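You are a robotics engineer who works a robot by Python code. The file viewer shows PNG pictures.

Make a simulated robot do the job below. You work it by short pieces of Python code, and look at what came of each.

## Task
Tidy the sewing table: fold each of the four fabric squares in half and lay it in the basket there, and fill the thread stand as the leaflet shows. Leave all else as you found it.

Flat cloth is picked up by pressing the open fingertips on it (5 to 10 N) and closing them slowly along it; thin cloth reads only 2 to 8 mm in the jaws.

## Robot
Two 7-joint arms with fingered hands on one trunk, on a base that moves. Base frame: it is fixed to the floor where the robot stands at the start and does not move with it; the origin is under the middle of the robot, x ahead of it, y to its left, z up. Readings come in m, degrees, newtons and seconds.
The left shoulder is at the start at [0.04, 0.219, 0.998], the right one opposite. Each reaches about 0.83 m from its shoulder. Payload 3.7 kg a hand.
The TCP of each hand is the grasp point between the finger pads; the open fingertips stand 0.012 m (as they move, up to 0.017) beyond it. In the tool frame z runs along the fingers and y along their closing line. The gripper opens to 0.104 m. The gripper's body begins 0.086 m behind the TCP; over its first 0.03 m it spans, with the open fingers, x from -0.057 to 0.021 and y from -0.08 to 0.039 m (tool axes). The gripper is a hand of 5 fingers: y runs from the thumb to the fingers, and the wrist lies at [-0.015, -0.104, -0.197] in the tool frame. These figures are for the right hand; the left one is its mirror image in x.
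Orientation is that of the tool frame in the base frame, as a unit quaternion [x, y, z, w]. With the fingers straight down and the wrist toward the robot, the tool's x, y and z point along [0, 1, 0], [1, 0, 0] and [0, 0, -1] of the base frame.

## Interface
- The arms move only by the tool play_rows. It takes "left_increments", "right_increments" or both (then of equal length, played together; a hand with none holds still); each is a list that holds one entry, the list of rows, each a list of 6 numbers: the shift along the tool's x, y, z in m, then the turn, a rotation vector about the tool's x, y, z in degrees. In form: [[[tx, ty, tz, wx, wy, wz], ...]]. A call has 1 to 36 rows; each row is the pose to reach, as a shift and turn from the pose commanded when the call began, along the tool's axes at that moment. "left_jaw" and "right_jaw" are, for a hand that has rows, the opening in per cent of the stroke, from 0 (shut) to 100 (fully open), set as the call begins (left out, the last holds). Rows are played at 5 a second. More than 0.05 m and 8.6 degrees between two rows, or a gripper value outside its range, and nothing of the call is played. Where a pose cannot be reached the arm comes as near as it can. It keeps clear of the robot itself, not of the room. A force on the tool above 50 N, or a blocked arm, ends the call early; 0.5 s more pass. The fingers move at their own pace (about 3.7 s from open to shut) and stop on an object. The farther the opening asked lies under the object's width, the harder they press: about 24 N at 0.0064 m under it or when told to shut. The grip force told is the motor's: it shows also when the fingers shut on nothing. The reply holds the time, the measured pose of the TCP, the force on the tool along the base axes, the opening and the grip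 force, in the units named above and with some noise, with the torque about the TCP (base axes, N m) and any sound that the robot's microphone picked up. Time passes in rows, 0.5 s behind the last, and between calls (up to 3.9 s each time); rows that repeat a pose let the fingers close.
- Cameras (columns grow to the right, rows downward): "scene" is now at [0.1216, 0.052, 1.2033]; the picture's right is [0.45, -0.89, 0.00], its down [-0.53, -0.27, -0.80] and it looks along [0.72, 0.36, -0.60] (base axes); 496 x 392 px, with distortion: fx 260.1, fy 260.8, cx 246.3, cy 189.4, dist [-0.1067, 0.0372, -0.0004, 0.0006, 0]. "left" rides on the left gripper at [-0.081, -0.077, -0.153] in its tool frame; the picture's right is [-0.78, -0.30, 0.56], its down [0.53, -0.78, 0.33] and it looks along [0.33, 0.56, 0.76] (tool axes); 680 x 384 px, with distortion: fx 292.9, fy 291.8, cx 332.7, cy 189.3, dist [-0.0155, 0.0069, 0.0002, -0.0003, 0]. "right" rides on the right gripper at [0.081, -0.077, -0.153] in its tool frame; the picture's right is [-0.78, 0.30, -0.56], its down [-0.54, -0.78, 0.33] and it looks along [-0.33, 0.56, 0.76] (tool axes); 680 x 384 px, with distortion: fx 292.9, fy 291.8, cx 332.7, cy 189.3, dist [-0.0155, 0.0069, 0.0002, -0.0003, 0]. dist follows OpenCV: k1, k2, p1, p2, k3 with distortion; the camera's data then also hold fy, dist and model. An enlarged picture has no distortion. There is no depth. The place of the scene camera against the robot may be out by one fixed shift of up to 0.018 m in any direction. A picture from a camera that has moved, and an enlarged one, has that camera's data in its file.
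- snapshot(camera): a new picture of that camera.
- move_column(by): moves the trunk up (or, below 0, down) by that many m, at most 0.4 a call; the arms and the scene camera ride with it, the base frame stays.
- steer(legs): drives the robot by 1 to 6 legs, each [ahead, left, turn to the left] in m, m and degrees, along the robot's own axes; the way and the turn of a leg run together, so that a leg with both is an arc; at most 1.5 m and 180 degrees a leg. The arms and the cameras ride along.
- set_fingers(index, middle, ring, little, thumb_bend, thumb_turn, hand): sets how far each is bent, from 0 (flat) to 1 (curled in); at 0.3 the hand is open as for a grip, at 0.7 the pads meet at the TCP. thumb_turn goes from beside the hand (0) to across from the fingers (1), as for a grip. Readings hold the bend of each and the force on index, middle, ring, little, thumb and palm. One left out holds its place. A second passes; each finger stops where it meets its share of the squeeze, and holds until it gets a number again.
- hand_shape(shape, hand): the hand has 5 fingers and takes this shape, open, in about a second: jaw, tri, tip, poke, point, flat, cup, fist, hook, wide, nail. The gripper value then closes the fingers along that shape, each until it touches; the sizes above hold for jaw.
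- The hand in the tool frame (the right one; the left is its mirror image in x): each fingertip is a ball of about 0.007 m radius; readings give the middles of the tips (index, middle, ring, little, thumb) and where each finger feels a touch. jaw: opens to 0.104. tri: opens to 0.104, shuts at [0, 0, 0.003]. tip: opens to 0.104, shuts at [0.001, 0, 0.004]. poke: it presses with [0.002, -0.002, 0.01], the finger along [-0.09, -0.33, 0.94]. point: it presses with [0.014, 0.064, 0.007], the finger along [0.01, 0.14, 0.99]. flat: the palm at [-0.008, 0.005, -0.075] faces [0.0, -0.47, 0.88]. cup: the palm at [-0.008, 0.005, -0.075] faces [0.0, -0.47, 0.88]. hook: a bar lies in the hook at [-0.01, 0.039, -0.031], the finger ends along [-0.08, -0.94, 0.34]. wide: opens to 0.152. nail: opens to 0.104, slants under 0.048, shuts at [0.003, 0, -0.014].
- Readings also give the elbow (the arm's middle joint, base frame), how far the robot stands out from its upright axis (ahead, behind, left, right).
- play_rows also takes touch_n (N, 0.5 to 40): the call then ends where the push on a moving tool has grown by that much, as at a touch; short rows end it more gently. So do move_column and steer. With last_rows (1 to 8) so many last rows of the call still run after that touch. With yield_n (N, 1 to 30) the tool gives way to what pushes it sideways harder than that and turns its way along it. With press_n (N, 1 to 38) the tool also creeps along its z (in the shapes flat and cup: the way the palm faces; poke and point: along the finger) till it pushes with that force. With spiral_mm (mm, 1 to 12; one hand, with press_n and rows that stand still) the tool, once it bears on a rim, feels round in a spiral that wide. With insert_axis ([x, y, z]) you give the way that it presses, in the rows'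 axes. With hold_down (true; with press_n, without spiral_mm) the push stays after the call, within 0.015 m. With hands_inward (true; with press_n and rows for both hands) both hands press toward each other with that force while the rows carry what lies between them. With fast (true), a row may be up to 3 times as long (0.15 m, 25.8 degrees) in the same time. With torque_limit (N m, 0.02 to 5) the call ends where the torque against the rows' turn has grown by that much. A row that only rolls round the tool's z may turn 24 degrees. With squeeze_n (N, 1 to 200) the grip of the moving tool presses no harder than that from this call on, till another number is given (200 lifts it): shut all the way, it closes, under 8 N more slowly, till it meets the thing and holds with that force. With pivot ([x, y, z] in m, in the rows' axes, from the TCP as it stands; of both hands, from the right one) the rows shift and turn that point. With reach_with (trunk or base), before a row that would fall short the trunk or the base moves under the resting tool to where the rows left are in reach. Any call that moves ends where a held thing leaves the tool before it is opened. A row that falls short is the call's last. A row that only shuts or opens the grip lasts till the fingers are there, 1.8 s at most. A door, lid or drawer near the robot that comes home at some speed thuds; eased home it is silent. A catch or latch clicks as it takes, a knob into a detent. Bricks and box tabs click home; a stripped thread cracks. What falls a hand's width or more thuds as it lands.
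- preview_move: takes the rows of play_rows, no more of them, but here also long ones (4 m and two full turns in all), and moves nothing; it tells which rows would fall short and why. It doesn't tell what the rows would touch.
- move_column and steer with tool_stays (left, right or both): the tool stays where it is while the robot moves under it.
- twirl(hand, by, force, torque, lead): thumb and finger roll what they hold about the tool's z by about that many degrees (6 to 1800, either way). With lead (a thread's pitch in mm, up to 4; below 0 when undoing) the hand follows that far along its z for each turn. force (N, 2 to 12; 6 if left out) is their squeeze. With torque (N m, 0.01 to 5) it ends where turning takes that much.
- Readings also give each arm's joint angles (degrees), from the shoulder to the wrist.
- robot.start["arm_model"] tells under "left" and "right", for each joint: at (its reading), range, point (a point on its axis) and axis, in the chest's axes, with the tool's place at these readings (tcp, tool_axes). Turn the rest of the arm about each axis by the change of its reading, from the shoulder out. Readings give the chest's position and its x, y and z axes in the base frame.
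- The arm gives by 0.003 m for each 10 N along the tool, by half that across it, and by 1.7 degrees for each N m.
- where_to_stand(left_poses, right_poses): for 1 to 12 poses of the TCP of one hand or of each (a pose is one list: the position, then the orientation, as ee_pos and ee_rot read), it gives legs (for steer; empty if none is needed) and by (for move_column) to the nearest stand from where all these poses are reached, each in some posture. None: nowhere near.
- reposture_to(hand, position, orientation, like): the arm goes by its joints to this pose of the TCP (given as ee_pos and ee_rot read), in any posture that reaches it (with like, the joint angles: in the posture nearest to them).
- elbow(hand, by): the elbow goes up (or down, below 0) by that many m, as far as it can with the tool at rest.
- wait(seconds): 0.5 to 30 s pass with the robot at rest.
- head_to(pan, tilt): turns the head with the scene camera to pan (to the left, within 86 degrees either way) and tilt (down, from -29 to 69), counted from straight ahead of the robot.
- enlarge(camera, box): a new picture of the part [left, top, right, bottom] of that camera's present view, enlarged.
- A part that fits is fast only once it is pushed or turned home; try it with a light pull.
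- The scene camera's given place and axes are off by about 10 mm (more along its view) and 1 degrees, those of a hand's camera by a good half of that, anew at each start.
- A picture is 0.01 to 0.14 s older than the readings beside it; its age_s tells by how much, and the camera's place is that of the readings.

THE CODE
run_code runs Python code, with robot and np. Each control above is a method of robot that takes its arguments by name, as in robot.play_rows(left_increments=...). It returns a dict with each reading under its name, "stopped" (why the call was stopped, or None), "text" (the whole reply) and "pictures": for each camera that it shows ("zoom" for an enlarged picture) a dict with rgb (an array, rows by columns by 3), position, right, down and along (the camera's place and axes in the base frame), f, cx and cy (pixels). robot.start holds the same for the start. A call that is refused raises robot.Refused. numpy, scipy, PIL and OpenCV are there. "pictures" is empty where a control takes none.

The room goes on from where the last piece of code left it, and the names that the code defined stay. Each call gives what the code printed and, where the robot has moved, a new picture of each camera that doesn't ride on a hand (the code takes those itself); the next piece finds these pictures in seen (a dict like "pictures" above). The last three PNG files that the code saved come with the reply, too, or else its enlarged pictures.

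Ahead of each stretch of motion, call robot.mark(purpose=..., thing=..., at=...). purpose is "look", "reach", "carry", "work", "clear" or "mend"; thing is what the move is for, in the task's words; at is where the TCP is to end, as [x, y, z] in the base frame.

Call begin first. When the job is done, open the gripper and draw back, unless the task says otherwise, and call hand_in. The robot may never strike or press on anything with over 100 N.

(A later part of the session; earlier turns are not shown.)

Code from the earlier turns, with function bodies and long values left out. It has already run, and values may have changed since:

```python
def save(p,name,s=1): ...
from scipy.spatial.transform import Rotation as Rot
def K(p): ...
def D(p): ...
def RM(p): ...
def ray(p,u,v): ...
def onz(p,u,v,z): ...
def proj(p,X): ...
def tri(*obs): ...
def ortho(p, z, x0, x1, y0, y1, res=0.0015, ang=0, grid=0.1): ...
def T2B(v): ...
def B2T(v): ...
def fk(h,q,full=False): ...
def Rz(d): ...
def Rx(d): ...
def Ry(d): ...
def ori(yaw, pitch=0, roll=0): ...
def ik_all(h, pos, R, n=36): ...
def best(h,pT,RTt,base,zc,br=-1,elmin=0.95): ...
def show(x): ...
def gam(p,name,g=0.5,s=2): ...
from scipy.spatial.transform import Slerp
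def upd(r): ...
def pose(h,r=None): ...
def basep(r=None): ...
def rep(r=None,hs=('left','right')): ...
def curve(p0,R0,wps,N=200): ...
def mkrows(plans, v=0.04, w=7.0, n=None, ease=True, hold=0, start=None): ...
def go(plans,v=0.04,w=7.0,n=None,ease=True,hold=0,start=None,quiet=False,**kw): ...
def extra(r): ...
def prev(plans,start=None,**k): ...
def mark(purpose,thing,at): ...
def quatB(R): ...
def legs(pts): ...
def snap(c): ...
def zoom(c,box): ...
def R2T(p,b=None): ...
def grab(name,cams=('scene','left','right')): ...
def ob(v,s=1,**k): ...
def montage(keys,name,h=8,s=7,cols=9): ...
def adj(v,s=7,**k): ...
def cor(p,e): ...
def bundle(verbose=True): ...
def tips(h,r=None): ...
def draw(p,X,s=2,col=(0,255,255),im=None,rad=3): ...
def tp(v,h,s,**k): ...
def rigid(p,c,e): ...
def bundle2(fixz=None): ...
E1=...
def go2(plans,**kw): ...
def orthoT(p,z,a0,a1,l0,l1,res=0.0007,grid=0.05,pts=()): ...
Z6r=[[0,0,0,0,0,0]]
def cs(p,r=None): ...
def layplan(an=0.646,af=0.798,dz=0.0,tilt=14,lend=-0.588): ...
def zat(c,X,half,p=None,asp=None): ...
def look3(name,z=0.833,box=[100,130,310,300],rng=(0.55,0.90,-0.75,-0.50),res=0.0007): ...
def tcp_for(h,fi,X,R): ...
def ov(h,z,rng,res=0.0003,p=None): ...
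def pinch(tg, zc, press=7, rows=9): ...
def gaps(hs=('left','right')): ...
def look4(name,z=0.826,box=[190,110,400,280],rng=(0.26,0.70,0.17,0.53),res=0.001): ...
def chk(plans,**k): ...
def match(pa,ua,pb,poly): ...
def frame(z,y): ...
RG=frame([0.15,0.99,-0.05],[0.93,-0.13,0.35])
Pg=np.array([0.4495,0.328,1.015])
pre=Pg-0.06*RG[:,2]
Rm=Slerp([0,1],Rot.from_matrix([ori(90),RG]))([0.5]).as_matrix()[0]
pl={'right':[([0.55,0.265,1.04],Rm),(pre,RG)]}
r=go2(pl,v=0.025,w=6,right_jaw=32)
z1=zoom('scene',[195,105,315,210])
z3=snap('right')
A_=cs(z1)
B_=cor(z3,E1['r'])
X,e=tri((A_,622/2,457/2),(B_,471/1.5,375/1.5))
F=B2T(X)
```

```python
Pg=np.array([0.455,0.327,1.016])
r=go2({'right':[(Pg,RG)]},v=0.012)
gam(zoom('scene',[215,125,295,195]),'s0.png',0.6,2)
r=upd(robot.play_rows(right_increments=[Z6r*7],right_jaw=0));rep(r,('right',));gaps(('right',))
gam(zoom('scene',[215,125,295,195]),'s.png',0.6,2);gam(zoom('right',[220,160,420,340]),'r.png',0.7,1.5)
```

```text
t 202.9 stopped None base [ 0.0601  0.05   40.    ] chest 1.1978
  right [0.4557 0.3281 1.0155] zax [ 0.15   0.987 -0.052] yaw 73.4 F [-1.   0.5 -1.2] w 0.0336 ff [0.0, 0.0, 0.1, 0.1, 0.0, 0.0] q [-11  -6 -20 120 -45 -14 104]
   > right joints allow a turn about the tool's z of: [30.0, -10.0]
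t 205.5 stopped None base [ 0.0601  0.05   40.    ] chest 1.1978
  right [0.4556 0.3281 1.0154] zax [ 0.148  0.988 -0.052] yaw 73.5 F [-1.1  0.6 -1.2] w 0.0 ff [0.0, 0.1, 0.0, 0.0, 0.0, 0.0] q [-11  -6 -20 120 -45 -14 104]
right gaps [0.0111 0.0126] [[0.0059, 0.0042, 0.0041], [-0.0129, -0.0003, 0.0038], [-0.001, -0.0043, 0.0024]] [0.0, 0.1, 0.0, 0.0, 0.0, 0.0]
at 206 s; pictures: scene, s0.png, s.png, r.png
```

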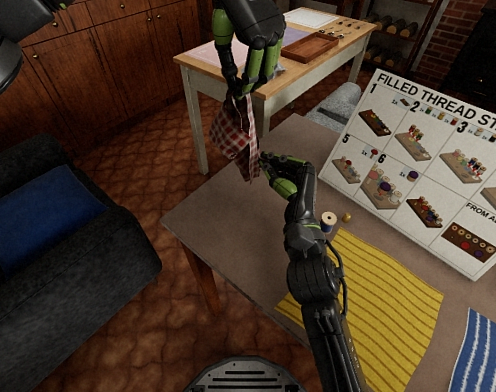

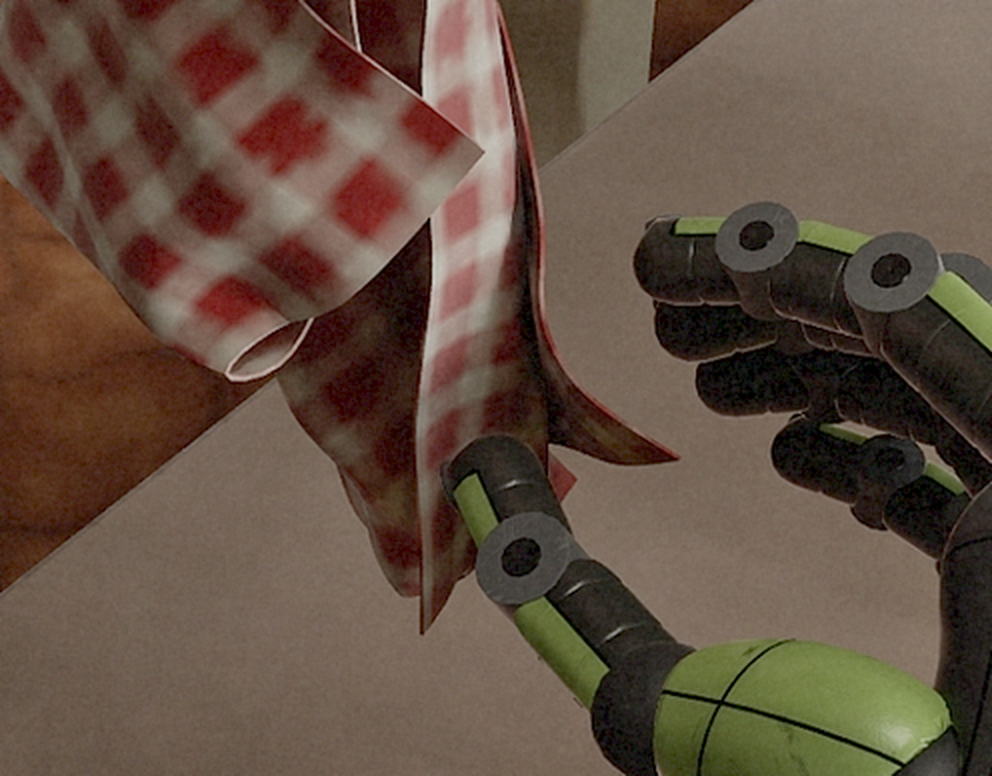

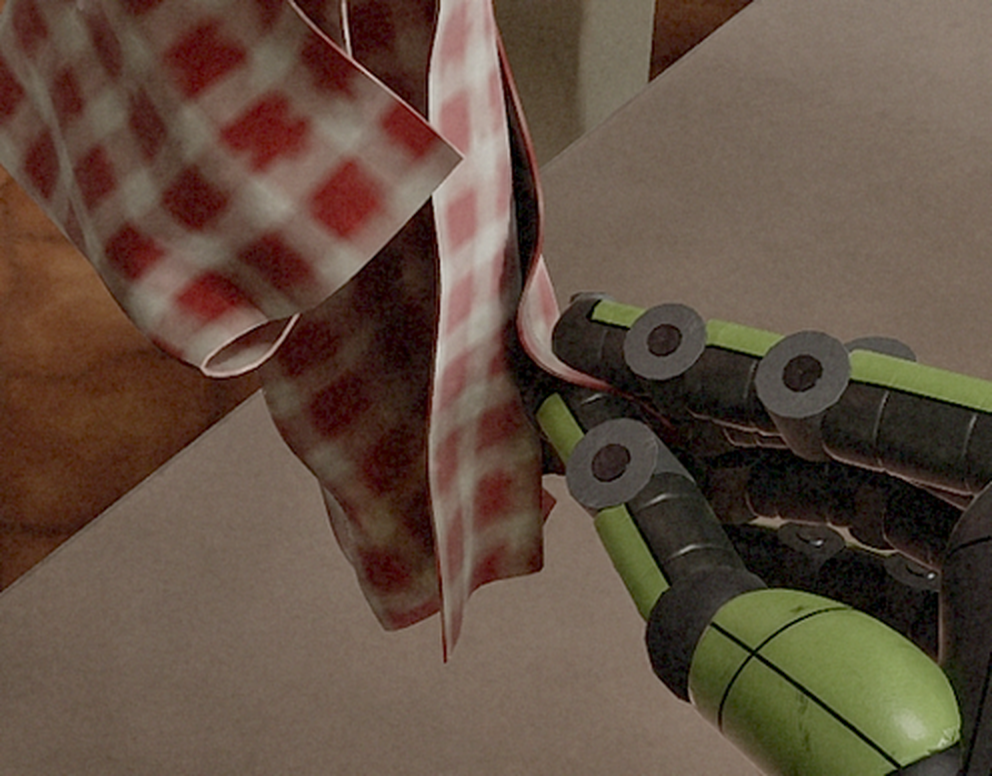

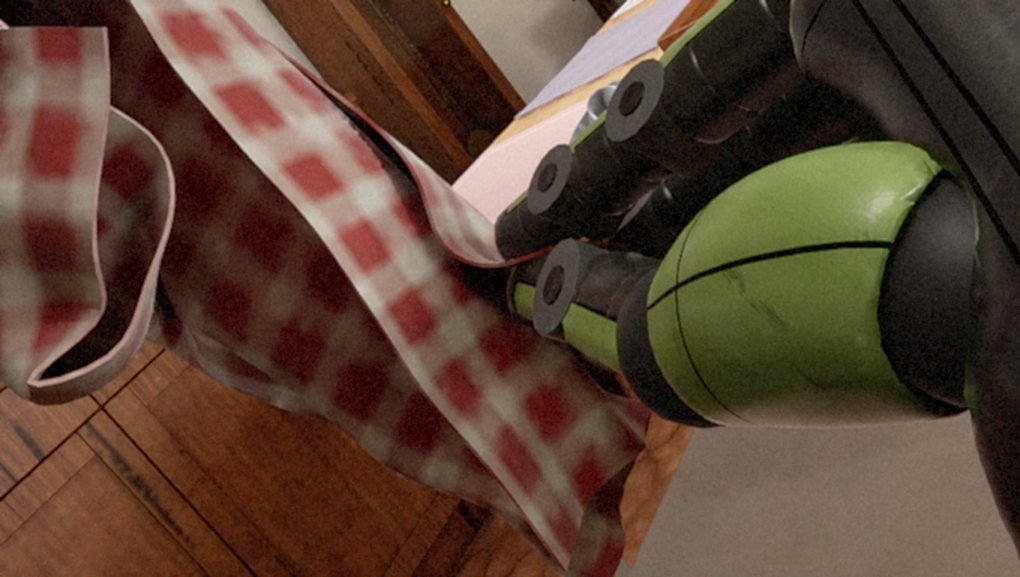

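```python
RG2=frame([0.1,0.95,-0.3],[1,-0.1,0.15])
pl={'left':[([0.41,0.41,1.168],ori(-90,-12)),([0.40,0.45,1.168],ori(-90,-14))],'right':[([0.48,0.30,1.08],RG),([0.485,0.325,1.19],RG2)]};chk(pl)
r=go2(pl,v=0.02);gaps();print(B2T(r['right_elbow']))
gam(zoom('scene',[130,0,390,220]),'s.png',0.7,2);gam(snap('right'),'r.png',0.7,1.5)
```

```text
t 208.4 stopped None base [ 0.0601  0.05   40.    ] chest 1.198
  left [0.4    0.4495 1.1678] zax [ 0.004  0.237 -0.971] yaw -90.1 F [ 0.3 -0.1  0.1] w 0.0032 ff [0.1, 0.0, 0.0, 0.0, 0.0, 0.0] q [ 105   16  -79   55  118 -108  -81]
  right [0.4861 0.3262 1.1892] zax [ 0.102  0.948 -0.301] yaw 19.2 F [-0.8  0.3 -0.7] w 0.0 ff [0.1, 0.0, 0.0, 0.0, 0.0, 0.0] q [ 41  12 -31 136  -6 -92 103]
   > left joints allow a turn about the tool's z of: [20.0, -250.0]
   > right joints allow a turn about the tool's z of: [30.0, -360.0]
left gaps [0.0145 0.0176] [[-0.0089, 0.0119, 0.0051], [0.0119, 0.0059, 0.0033], [-0.004, 0.0001, -0.0017]] [0.1, 0.0, 0.0, 0.0, 0.0, 0.0]
right gaps [0.0098 0.0143] [[0.0056, 0.0045, 0.0051], [-0.0129, -0.0003, 0.0038], [0.0009, -0.0039, 0.0031]] [0.1, 0.0, 0.0, 0.0, 0.0, 0.0]
[0.4369 0.0023 0.973 ]
at 209 s; pictures: scene, s.png, r.png
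```

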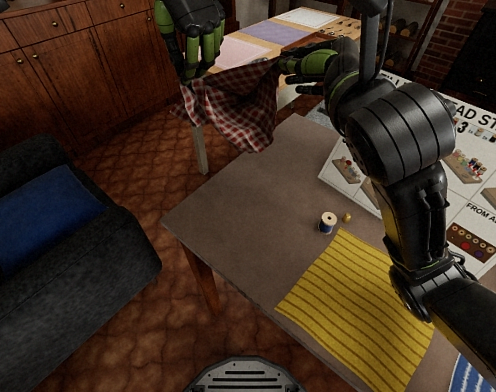

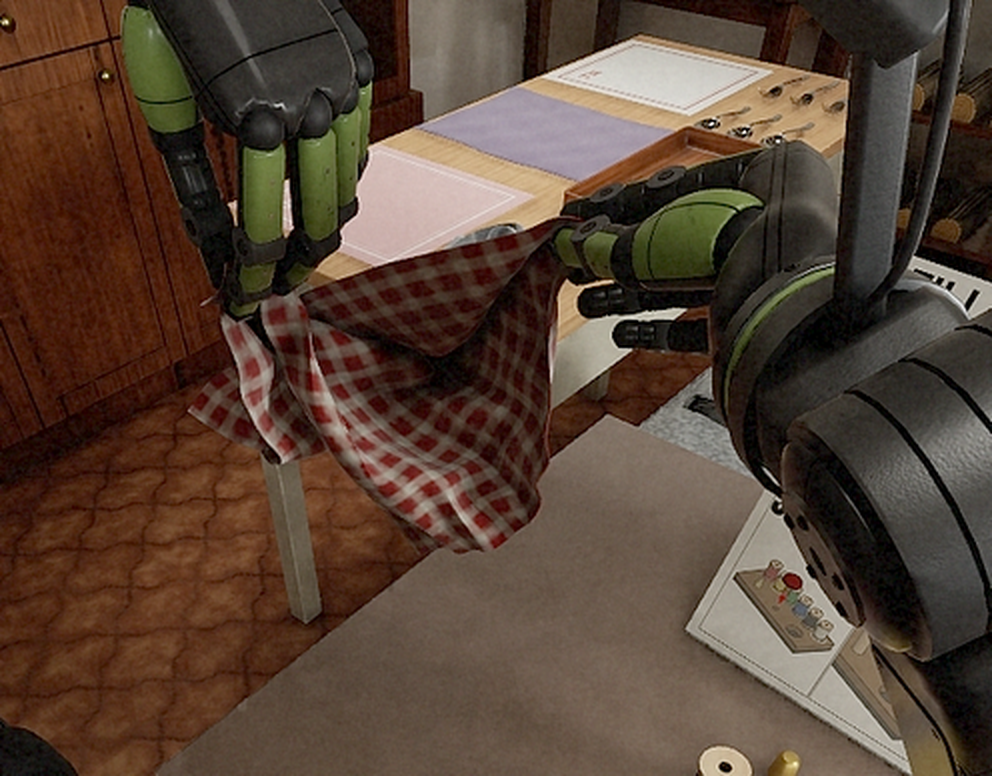

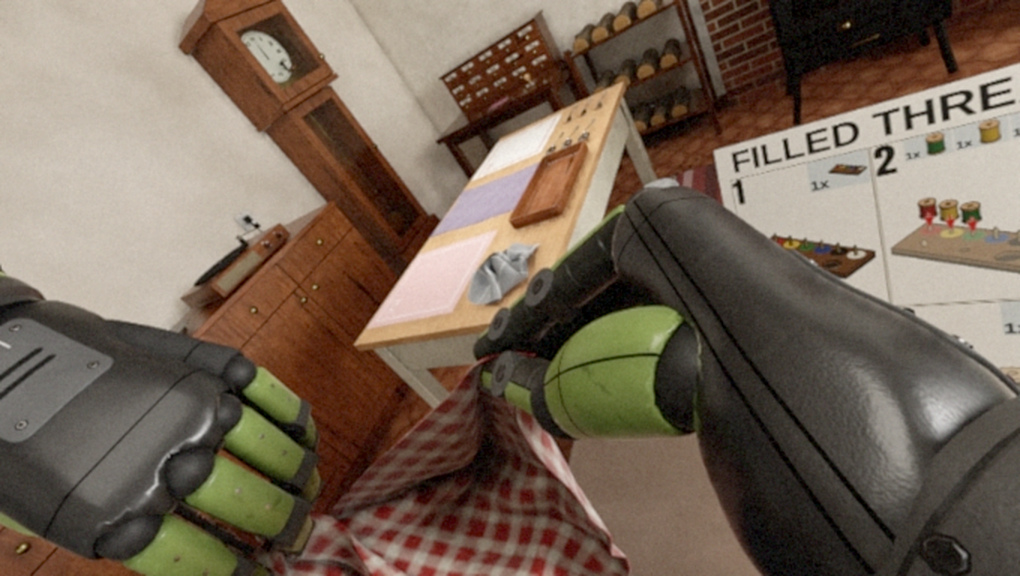

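```python
r=upd(robot.play_rows(left_increments=[Z6r*6],left_jaw=35))
r=upd(robot.wait(seconds=2.5));gaps()
z1=zoom('scene',[170,40,370,220]);gam(z1,'s.png',0.7,2);z3=snap('right');gam(z3,'r.png',0.7,1.5);z2=snap('left');gam(z2,'l.png',0.7,1.5)
```

```text
left gaps [0.0514 0.0526] [[-0.0057, 0.0256, 0.004], [0.0118, 0.0258, 0.0042], [0.0001, -0.0254, 0.0014]] [0.1, 0.1, 0.0, 0.1, 0.1, 0.0]
right gaps [0.0098 0.0143] [[0.0056, 0.0045, 0.0051], [-0.0129, -0.0003, 0.0038], [0.0009, -0.0039, 0.0031]] [0.0, 0.1, 0.1, 0.0, 0.0, 0.0]
at 216 s; pictures: scene, s.png, r.png, l.png
```

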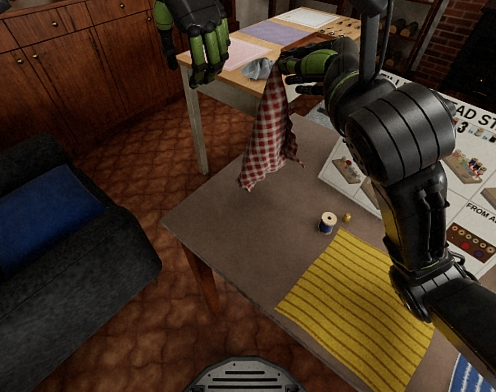

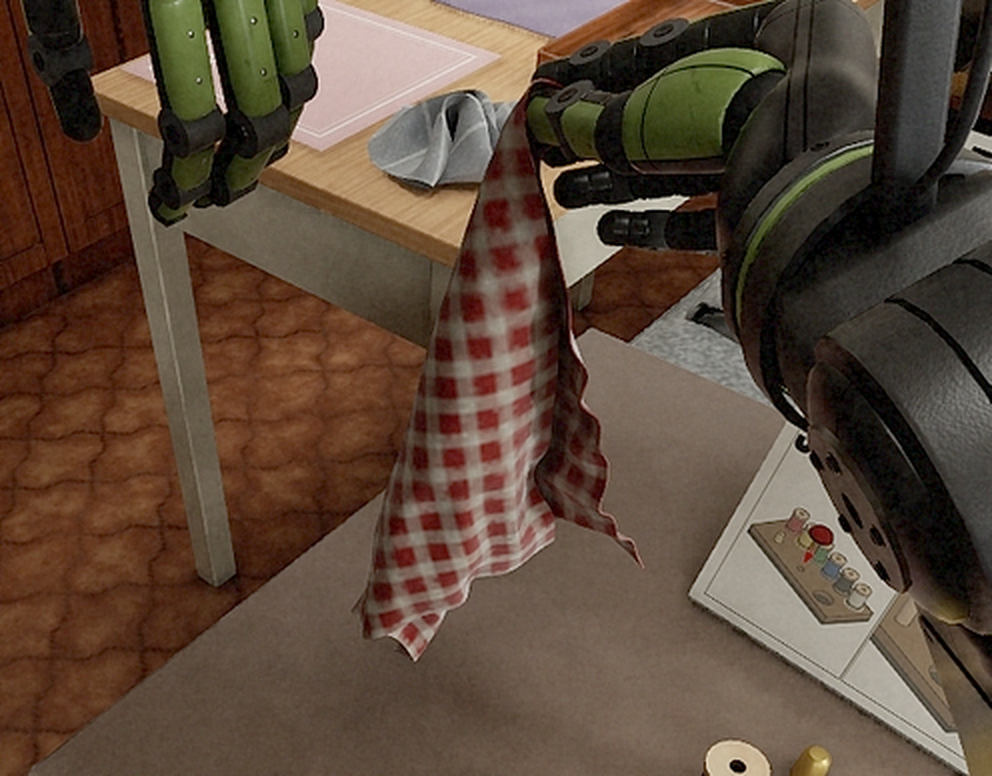

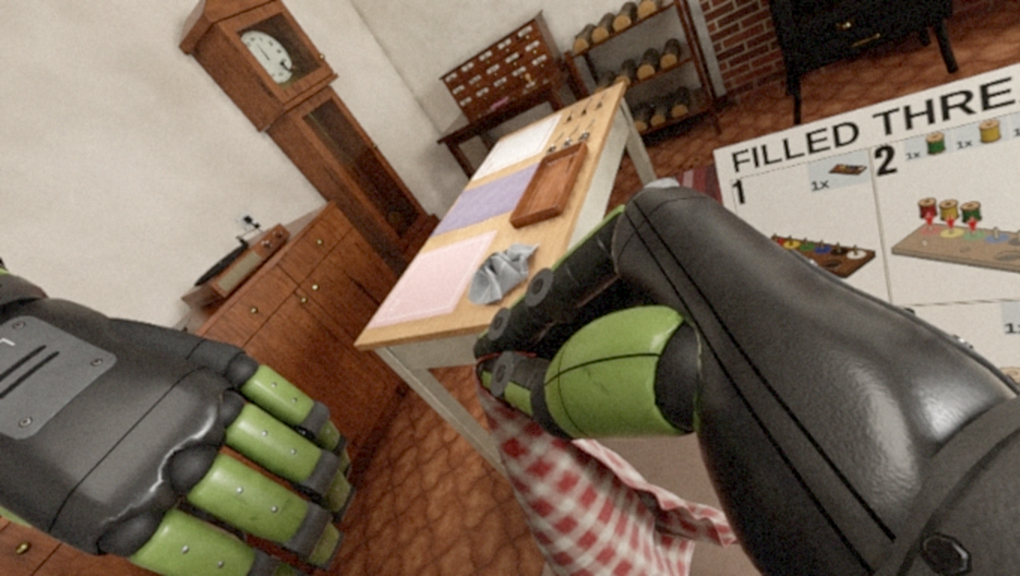

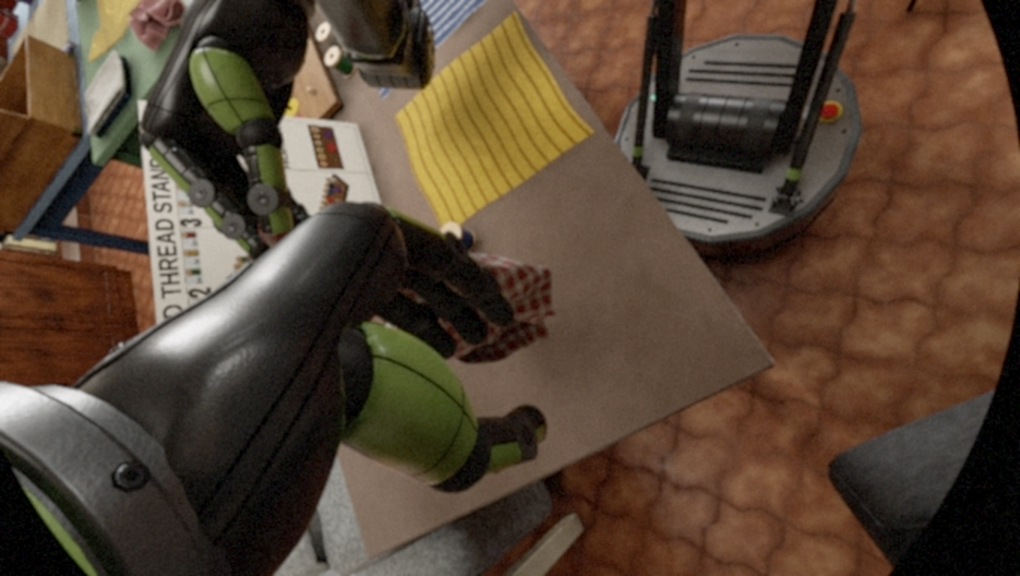

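```python
z1=zoom('scene',[225,110,320,200]);gam(z1,'s.png',0.6,2)
z2=zoom('left',[280,140,400,260]);gam(z2,'l.png',0.55,1.5)
z3=zoom('right',[320,240,510,384]);gam(z3,'r.png',0.7,1.5)
print(z1['rgb'].shape,z2['rgb'].shape)
```

```text
(388, 496, 3) (385, 680, 3)
at 217 s; pictures: s.png, l.png, r.png
```

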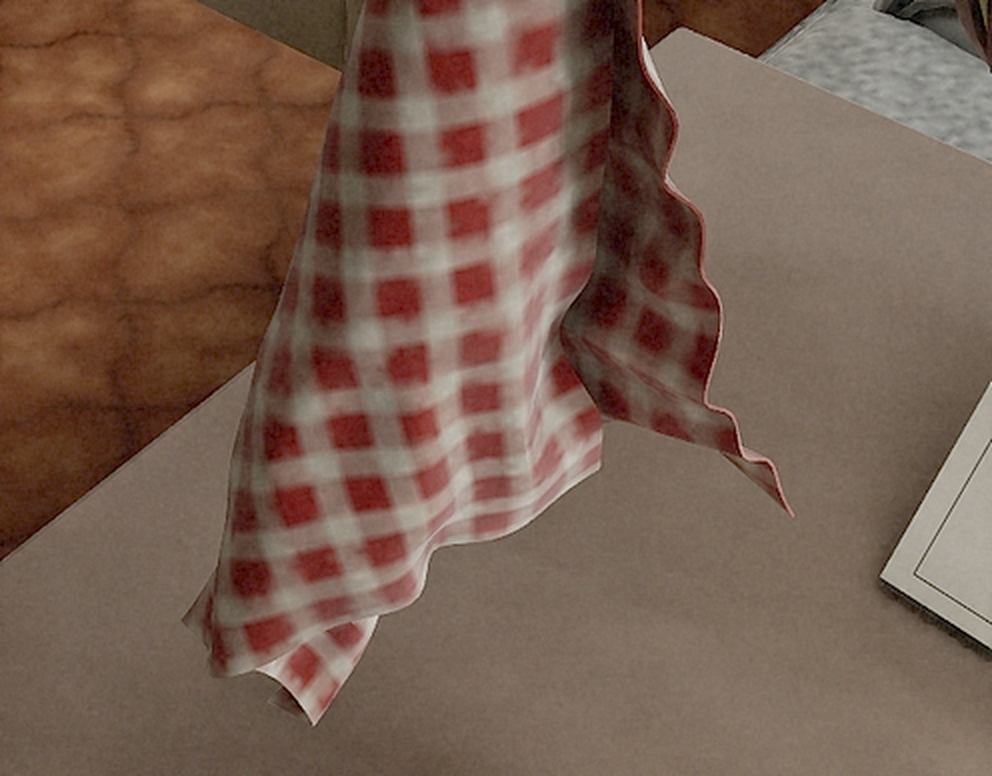

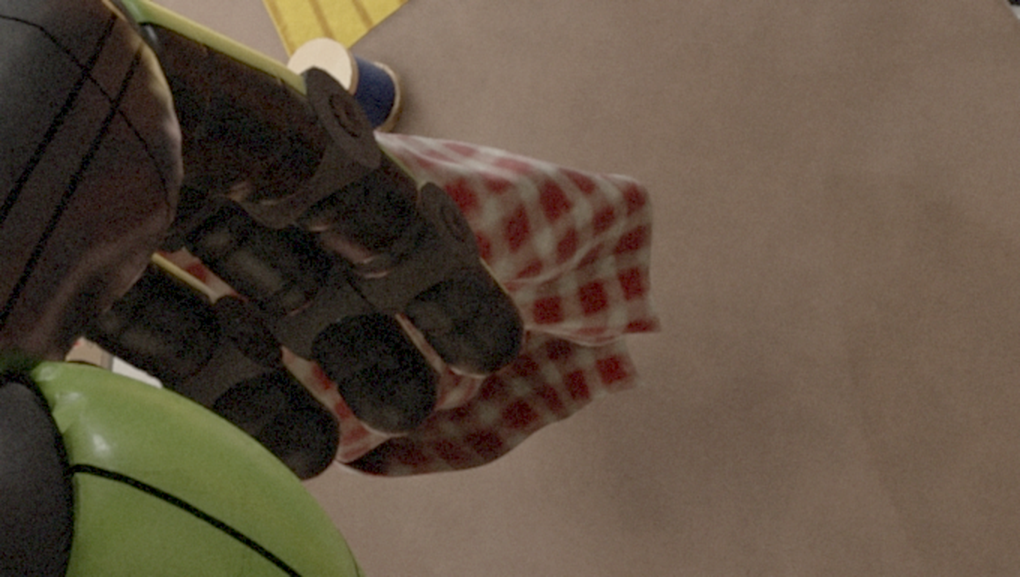

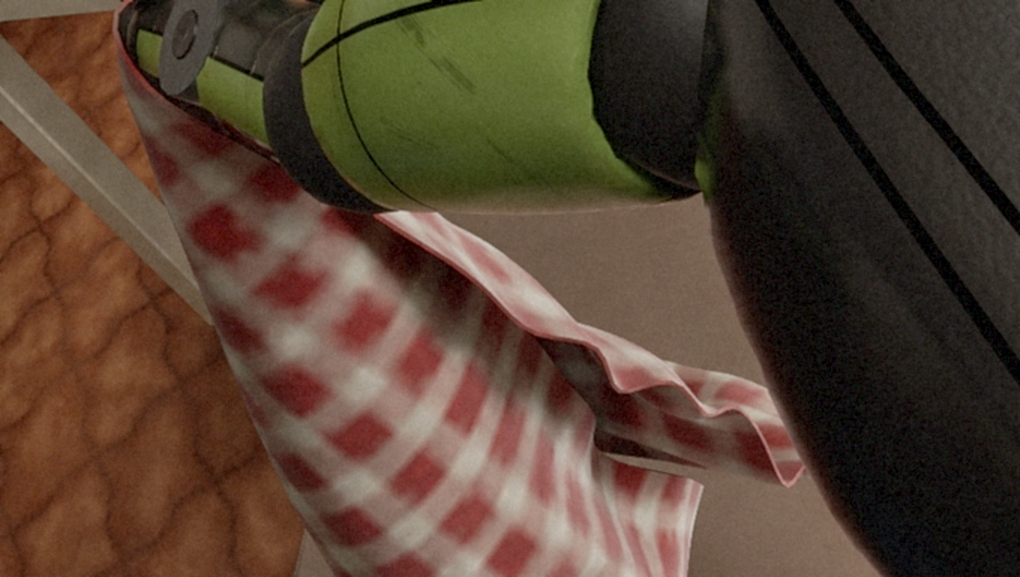

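```python
A_=cs(z1);B_=cor(z2,E1['l']);C_=cor(z3,E1['r'])
for ua in [(182,620),(215,675),(315,725),(270,703)]:
    for ub in [(660,330),(650,185),(637,385)]:
        X,e=tri((A_,ua[0]/2,ua[1]/2),(B_,ub[0]/1.5,ub[1]/1.5));print(ua,ub,B2T(X),e[0])
print('D',[(B2T(x[0]),x[1]) for x in [tri((A_,793/2,515/2),(C_,790/1.5,487/1.5))]])
print('fold',[(B2T(x[0]),x[1]) for x in [tri((A_,600/2,425/2),(C_,702/1.5,485/1.5))]])
```

```text
(182, 620) (660, 330) [0.432  0.3837 0.9372] 0.0018
(182, 620) (650, 185) [0.4037 0.3585 0.9792] 0.0008
(182, 620) (637, 385) [0.447  0.3924 0.9219] 0.0063
(215, 675) (660, 330) [0.4378 0.378  0.9152] 0.0021
(215, 675) (650, 185) [0.4075 0.3522 0.9616] 0.001
(215, 675) (637, 385) [0.4539 0.387  0.8981] 0.0069
(315, 725) (660, 330) [0.4542 0.3657 0.8824] 0.0055
(315, 725) (650, 185) [0.4197 0.3394 0.9361] 0.0058
(315, 725) (637, 385) [0.473  0.375  0.8611] 0.0006
(270, 703) (660, 330) [0.4467 0.3714 0.8972] 0.0019
(270, 703) (650, 185) [0.4141 0.3453 0.9476] 0.0026
(270, 703) (637, 385) [0.4642 0.3806 0.8779] 0.0029
D [(array([0.4968, 0.2753, 1.0013]), [0.0125, 0.0125])]
fold [(array([0.4914, 0.3075, 1.0042]), [0.002, 0.002])]
at 217 s; pictures: none, as the robot has not moved
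```

```python
RGL=frame([0.35,-0.85,-0.35],[0.92,0.38,0])
pre=np.array([0.405,0.455,0.97])
print(show(best('left',pre,RGL,basep(),1.198)))
Rm=Slerp([0,1],Rot.from_matrix([pose('left')[1],RGL]))([0.5]).as_matrix()[0]
pl={'left':[([0.385,0.47,1.06],Rm),(pre,RGL)]};chk(pl)
r=go2(pl,v=0.025,w=6,left_jaw=32);print(B2T(r['left_elbow']))
z1=zoom('scene',[205,120,320,215]);gam(z1,'s.png',0.6,2)
z2=snap('left');gam(z2,'l.png',0.6,1.5)
```

```text
57 [ 34  34 -29  83 105 -55  13]
t 223.0 stopped None base [ 0.0601  0.05   40.    ] chest 1.198
  left [0.4072 0.4536 0.9697] zax [ 0.354 -0.866 -0.353] yaw 21.9 F [-0.2 -0.  -0.2] w 0.034 ff [0.0, 0.0, 0.0, 0.0, 0.1, 0.0] q [ 55  48 -69  84 142 -35  -4]
   > left joints allow a turn about the tool's z of: [80.0, -140.0]
[-0.0477  0.5369  1.0771]
at 223 s; pictures: scene, s.png, l.png
```

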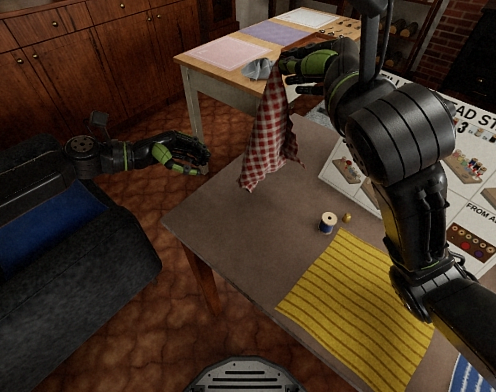

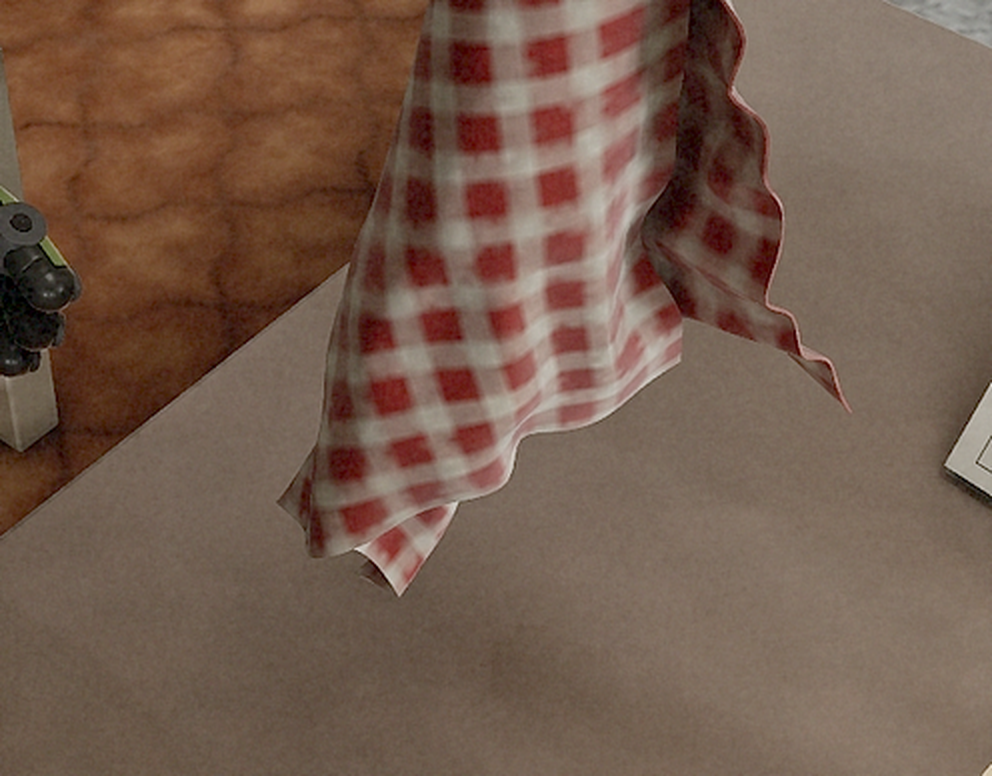

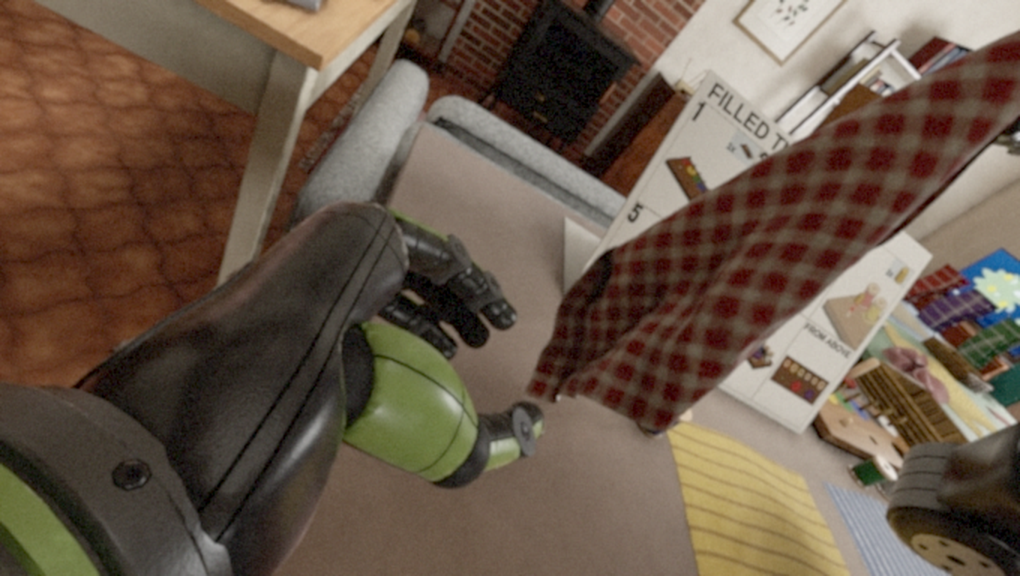

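```python
z2=zoom('left',[330,130,560,310]);gam(z2,'l.png',0.5,1.5)
z2b=zoom('left',[340,215,470,300]);gam(z2b,'l2.png',0.5,1.5)
```

```text
at 223 s; pictures: l.png, l2.png
```

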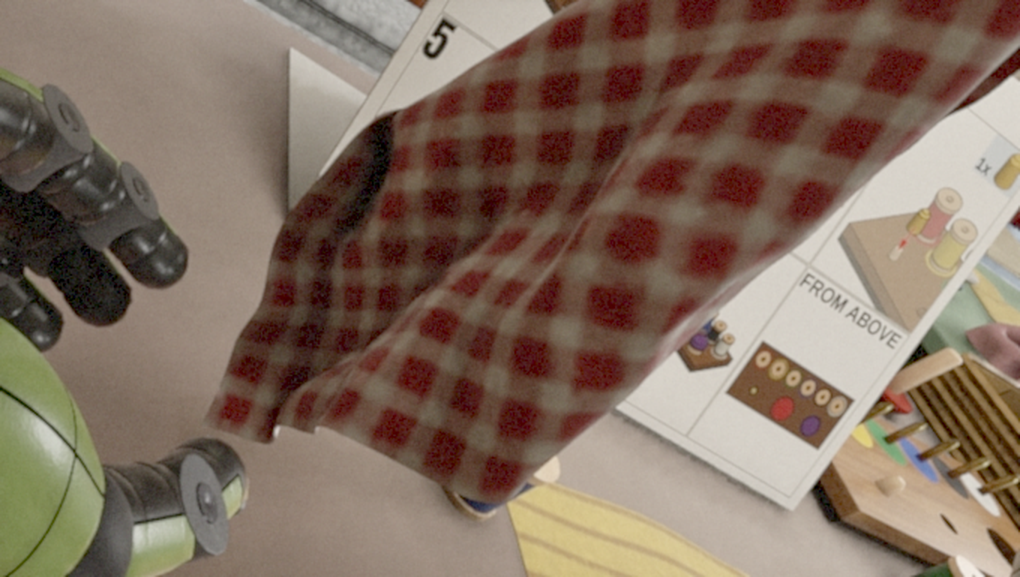

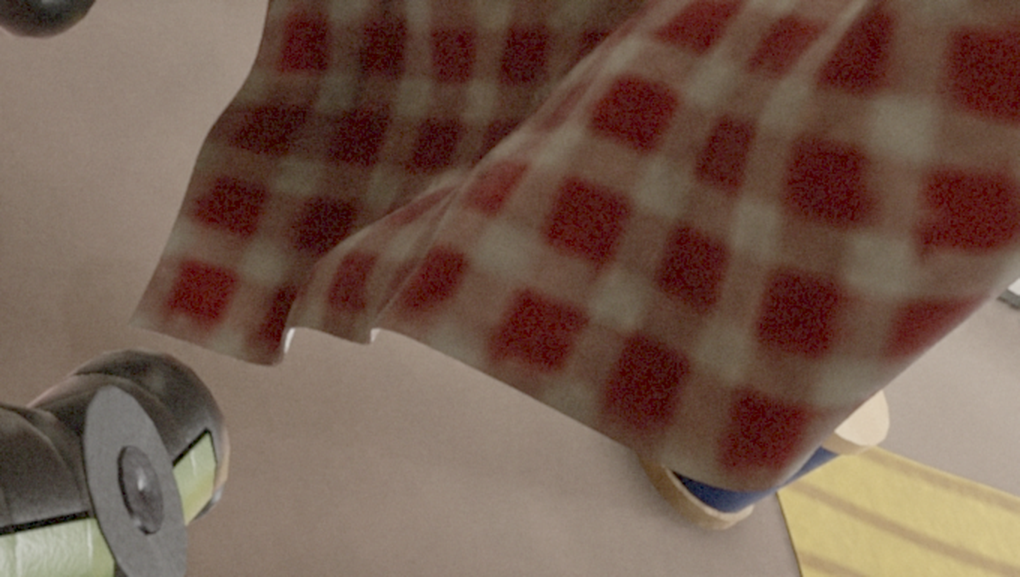

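```python
pl={'right':[([0.49,0.33,1.195],ori(10,0,35)),([0.49,0.33,1.195],ori(10,0,0))]};chk(pl)
r=go2(pl,v=0.025,w=5);print(B2T(r['right_elbow']))
r=upd(robot.wait(seconds=1.5));gaps(('right',))
z1=zoom('scene',[170,40,370,220]);gam(z1,'s.png',0.7,2);z3=snap('right');gam(z3,'r.png',0.7,1.5);z2=snap('left');gam(z2,'l.png',0.6,1.5)
```

```text
t 226.8 stopped None base [ 0.0601  0.05   40.    ] chest 1.1977
  right [0.491  0.3316 1.1944] zax [ 0.001 -0.002 -1.   ] yaw 9.8 F [-0.3  0.5  0.1] w 0.0 ff [0.0, 0.0, 0.1, 0.0, 0.0, 0.0] q [ 108   16  -76   90   69 -115   94]
   > right joints allow a turn about the tool's z of: [70.0, -160.0]
[0.5037 0.0433 1.2981]
right gaps [0.0114 0.0118] [[0.007, 0.0052, 0.0045], [-0.0129, -0.0003, 0.0038], [-0.0014, -0.0021, 0.0019]] [0.0, 0.0, 0.1, 0.0, 0.0, 0.0]
at 231 s; pictures: scene, s.png, r.png, l.png
```

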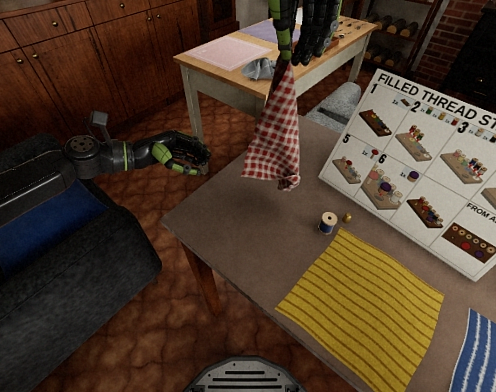

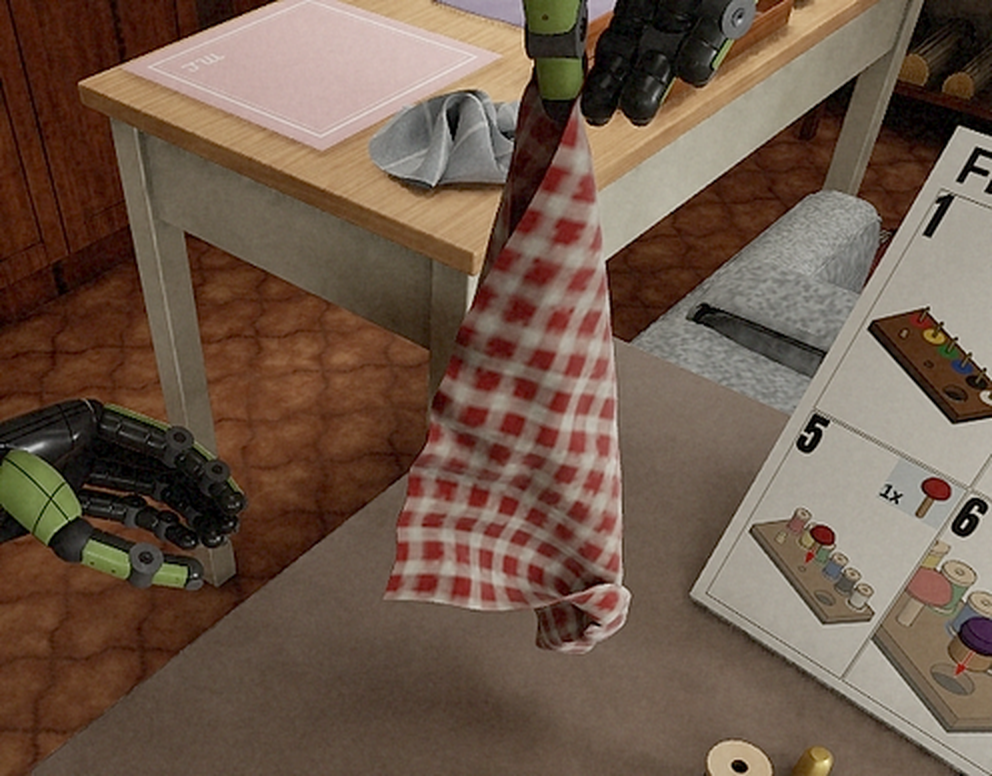

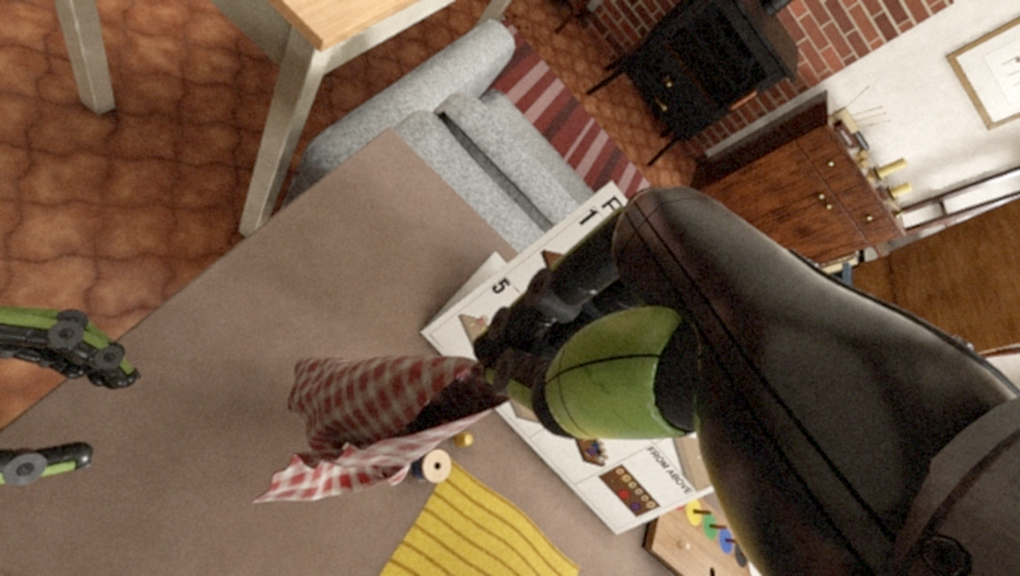

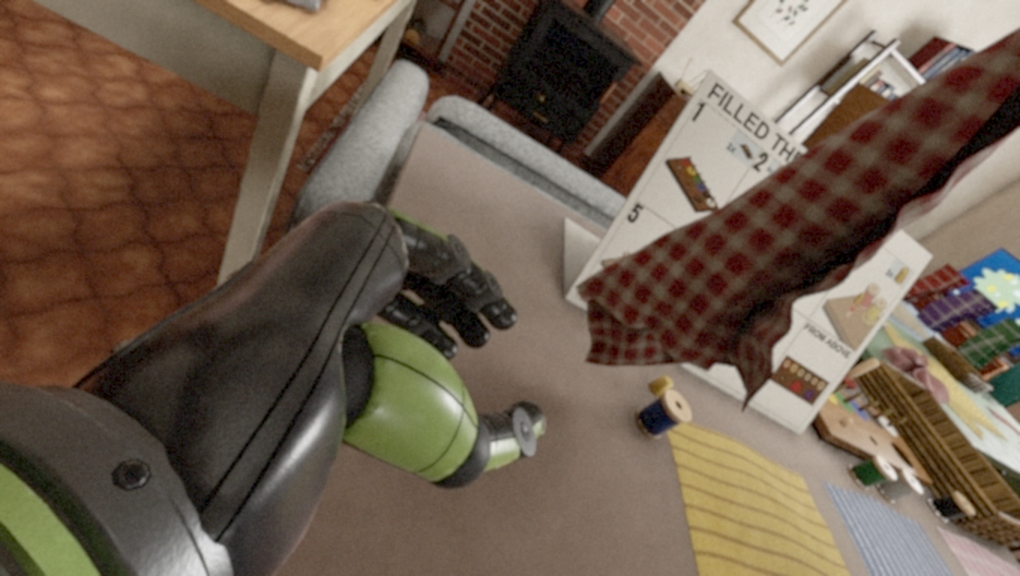

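```python
z1b=zoom('scene',[225,130,315,200]);gam(z1b,'s.png',0.6,2)
z2b=zoom('left',[380,160,560,290]);gam(z2b,'l.png',0.5,1.5)
z3b=zoom('right',[150,220,330,345]);gam(z3b,'r.png',0.7,1.5)
A_=cs(z1);B_=cor(z2,E1['l']);C_=cor(z3,E1['r'])
X,e=tri((A_,385/2,599/2),(B_,745/1.5,411/1.5),(C_,254/1.5,502/1.5));print(B2T(X),e)
X,e=tri((B_,745/1.5,411/1.5),(C_,254/1.5,502/1.5));print(B2T(X),e)
print(match(A_,(398/2,520/2),C_,np.array([(254,502),(275,475),(296,455),(320,462),(345,447)])/1.5))
print(match(A_,(460/2,605/2),C_,np.array([(254,502),(300,499),(350,493),(400,482)])/1.5))
```

```text
[0.406  0.3458 1.001 ] [0.0046, 0.0045, 0.007]
[0.404  0.3511 1.0066] [0.0042, 0.0042]
(array([0.4308, 0.3543, 1.0213]), 0.0001, array([189.2281, 311.0526]))
(array([0.4302, 0.3179, 0.9914]), 0.0002, array([212.2807, 331.193 ]))
at 232 s; pictures: s.png, l.png, r.png
```

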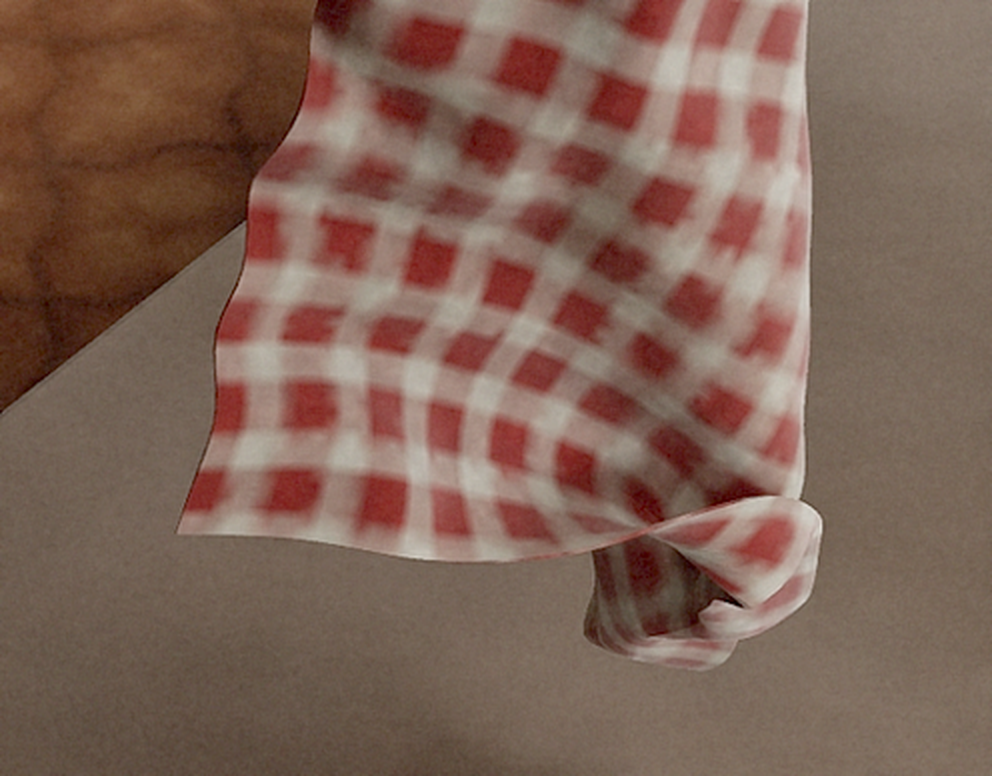

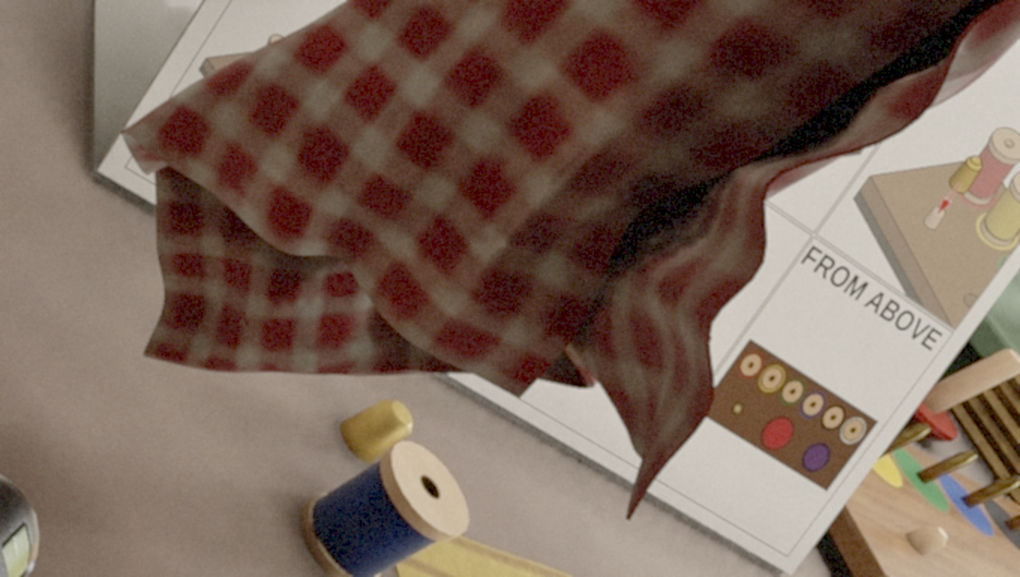

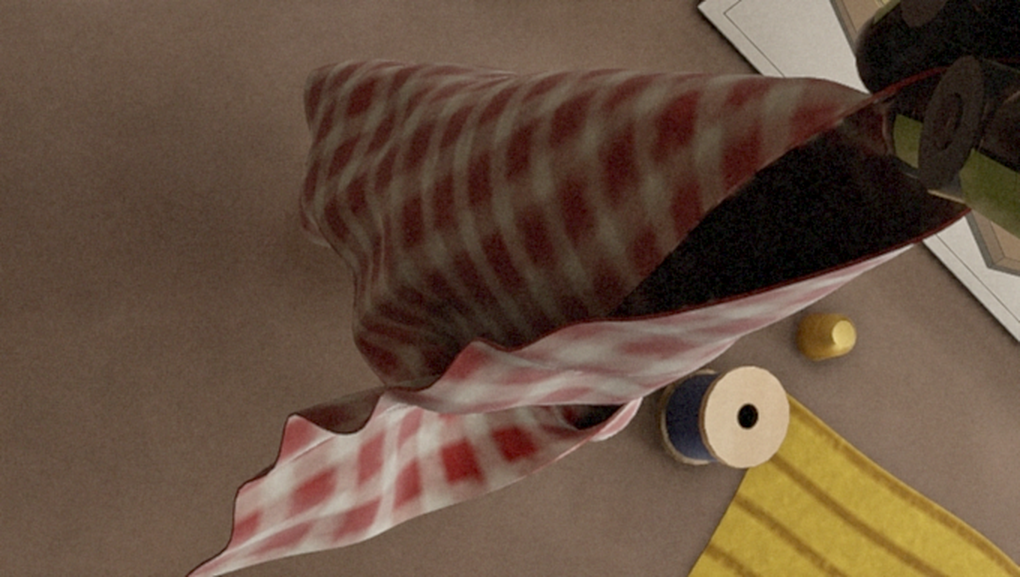

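```python
A_=cs(z1b);B_=cor(z2b,E1['l']);C_=cor(z3b,E1['r'])
X,e=tri((A_,177/2,534/2),(B_,629/1.5,519/1.5),(C_,187/1.5,577/1.5));Dc=B2T(X);print(Dc,e)
K1=match(A_,(215/2,345/2),C_,np.array([(187,577),(232,530),(238,488),(275,465),(288,415),(350,432),(385,390)])/1.5)[0]
K2=match(A_,(360/2,550/2),C_,np.array([(187,577),(280,560),(360,545),(410,520),(500,485)])/1.5)[0]
print(K1,K2);u1=(K1-Dc)/np.linalg.norm(K1-Dc);u2=(K2-Dc)/np.linalg.norm(K2-Dc)
dg=(u1+u2)/np.linalg.norm(u1+u2);nn=np.cross(u1,u2);nn/=np.linalg.norm(nn);print('diag',dg,'normal',nn)
RGL=frame([0.78,-0.6,-0.15],[0.58,0.78,-0.2])
Pg=Dc+0.022*dg-0.003*RGL[:,2];pre=Pg-0.05*RGL[:,2];print(Pg,show(best('left',Pg,RGL,basep(),1.198)))
pl={'left':[([0.375,0.42,0.995],),(pre,RGL)]};chk(pl)
r=go2(pl,v=0.02,w=5);print(B2T(r['left_elbow']))
z1=zoom('scene',[205,130,305,210]);gam(z1,'s.png',0.6,2)
z2=zoom('left',[290,150,490,320]);gam(z2,'l.png',0.5,1.5)
z3=zoom('right',[80,220,280,370]);gam(z3,'r.png',0.7,1.5)
```

```text
[0.4005 0.3454 1.003 ] [0.0016, 0.0014, 0.0014]
[0.4186 0.3522 1.0264] [0.42   0.322  0.9966]
diag [ 0.8461 -0.3641  0.3894] normal [ 0.5327  0.6071 -0.5896]
[0.4167 0.3392 1.012 ] 19 [ 28  39 -51 125  10 -38 131]
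t 234.6 stopped None base [ 0.0601  0.05   40.    ] chest 1.1988
  left [0.3791 0.3684 1.019 ] zax [ 0.784 -0.603 -0.148] yaw 106.7 F [-0.7 -0.4 -0.3] w 0.034 ff [0.1, 0.0, 0.0, 0.0, 0.0, 0.0] q [  81   56 -112  130  153   38   18]
   > left joints allow a turn about the tool's z of: [290.0, -10.0]
[-0.0648  0.559   1.1598]
at 236 s; pictures: scene, s.png, l.png, r.png
```

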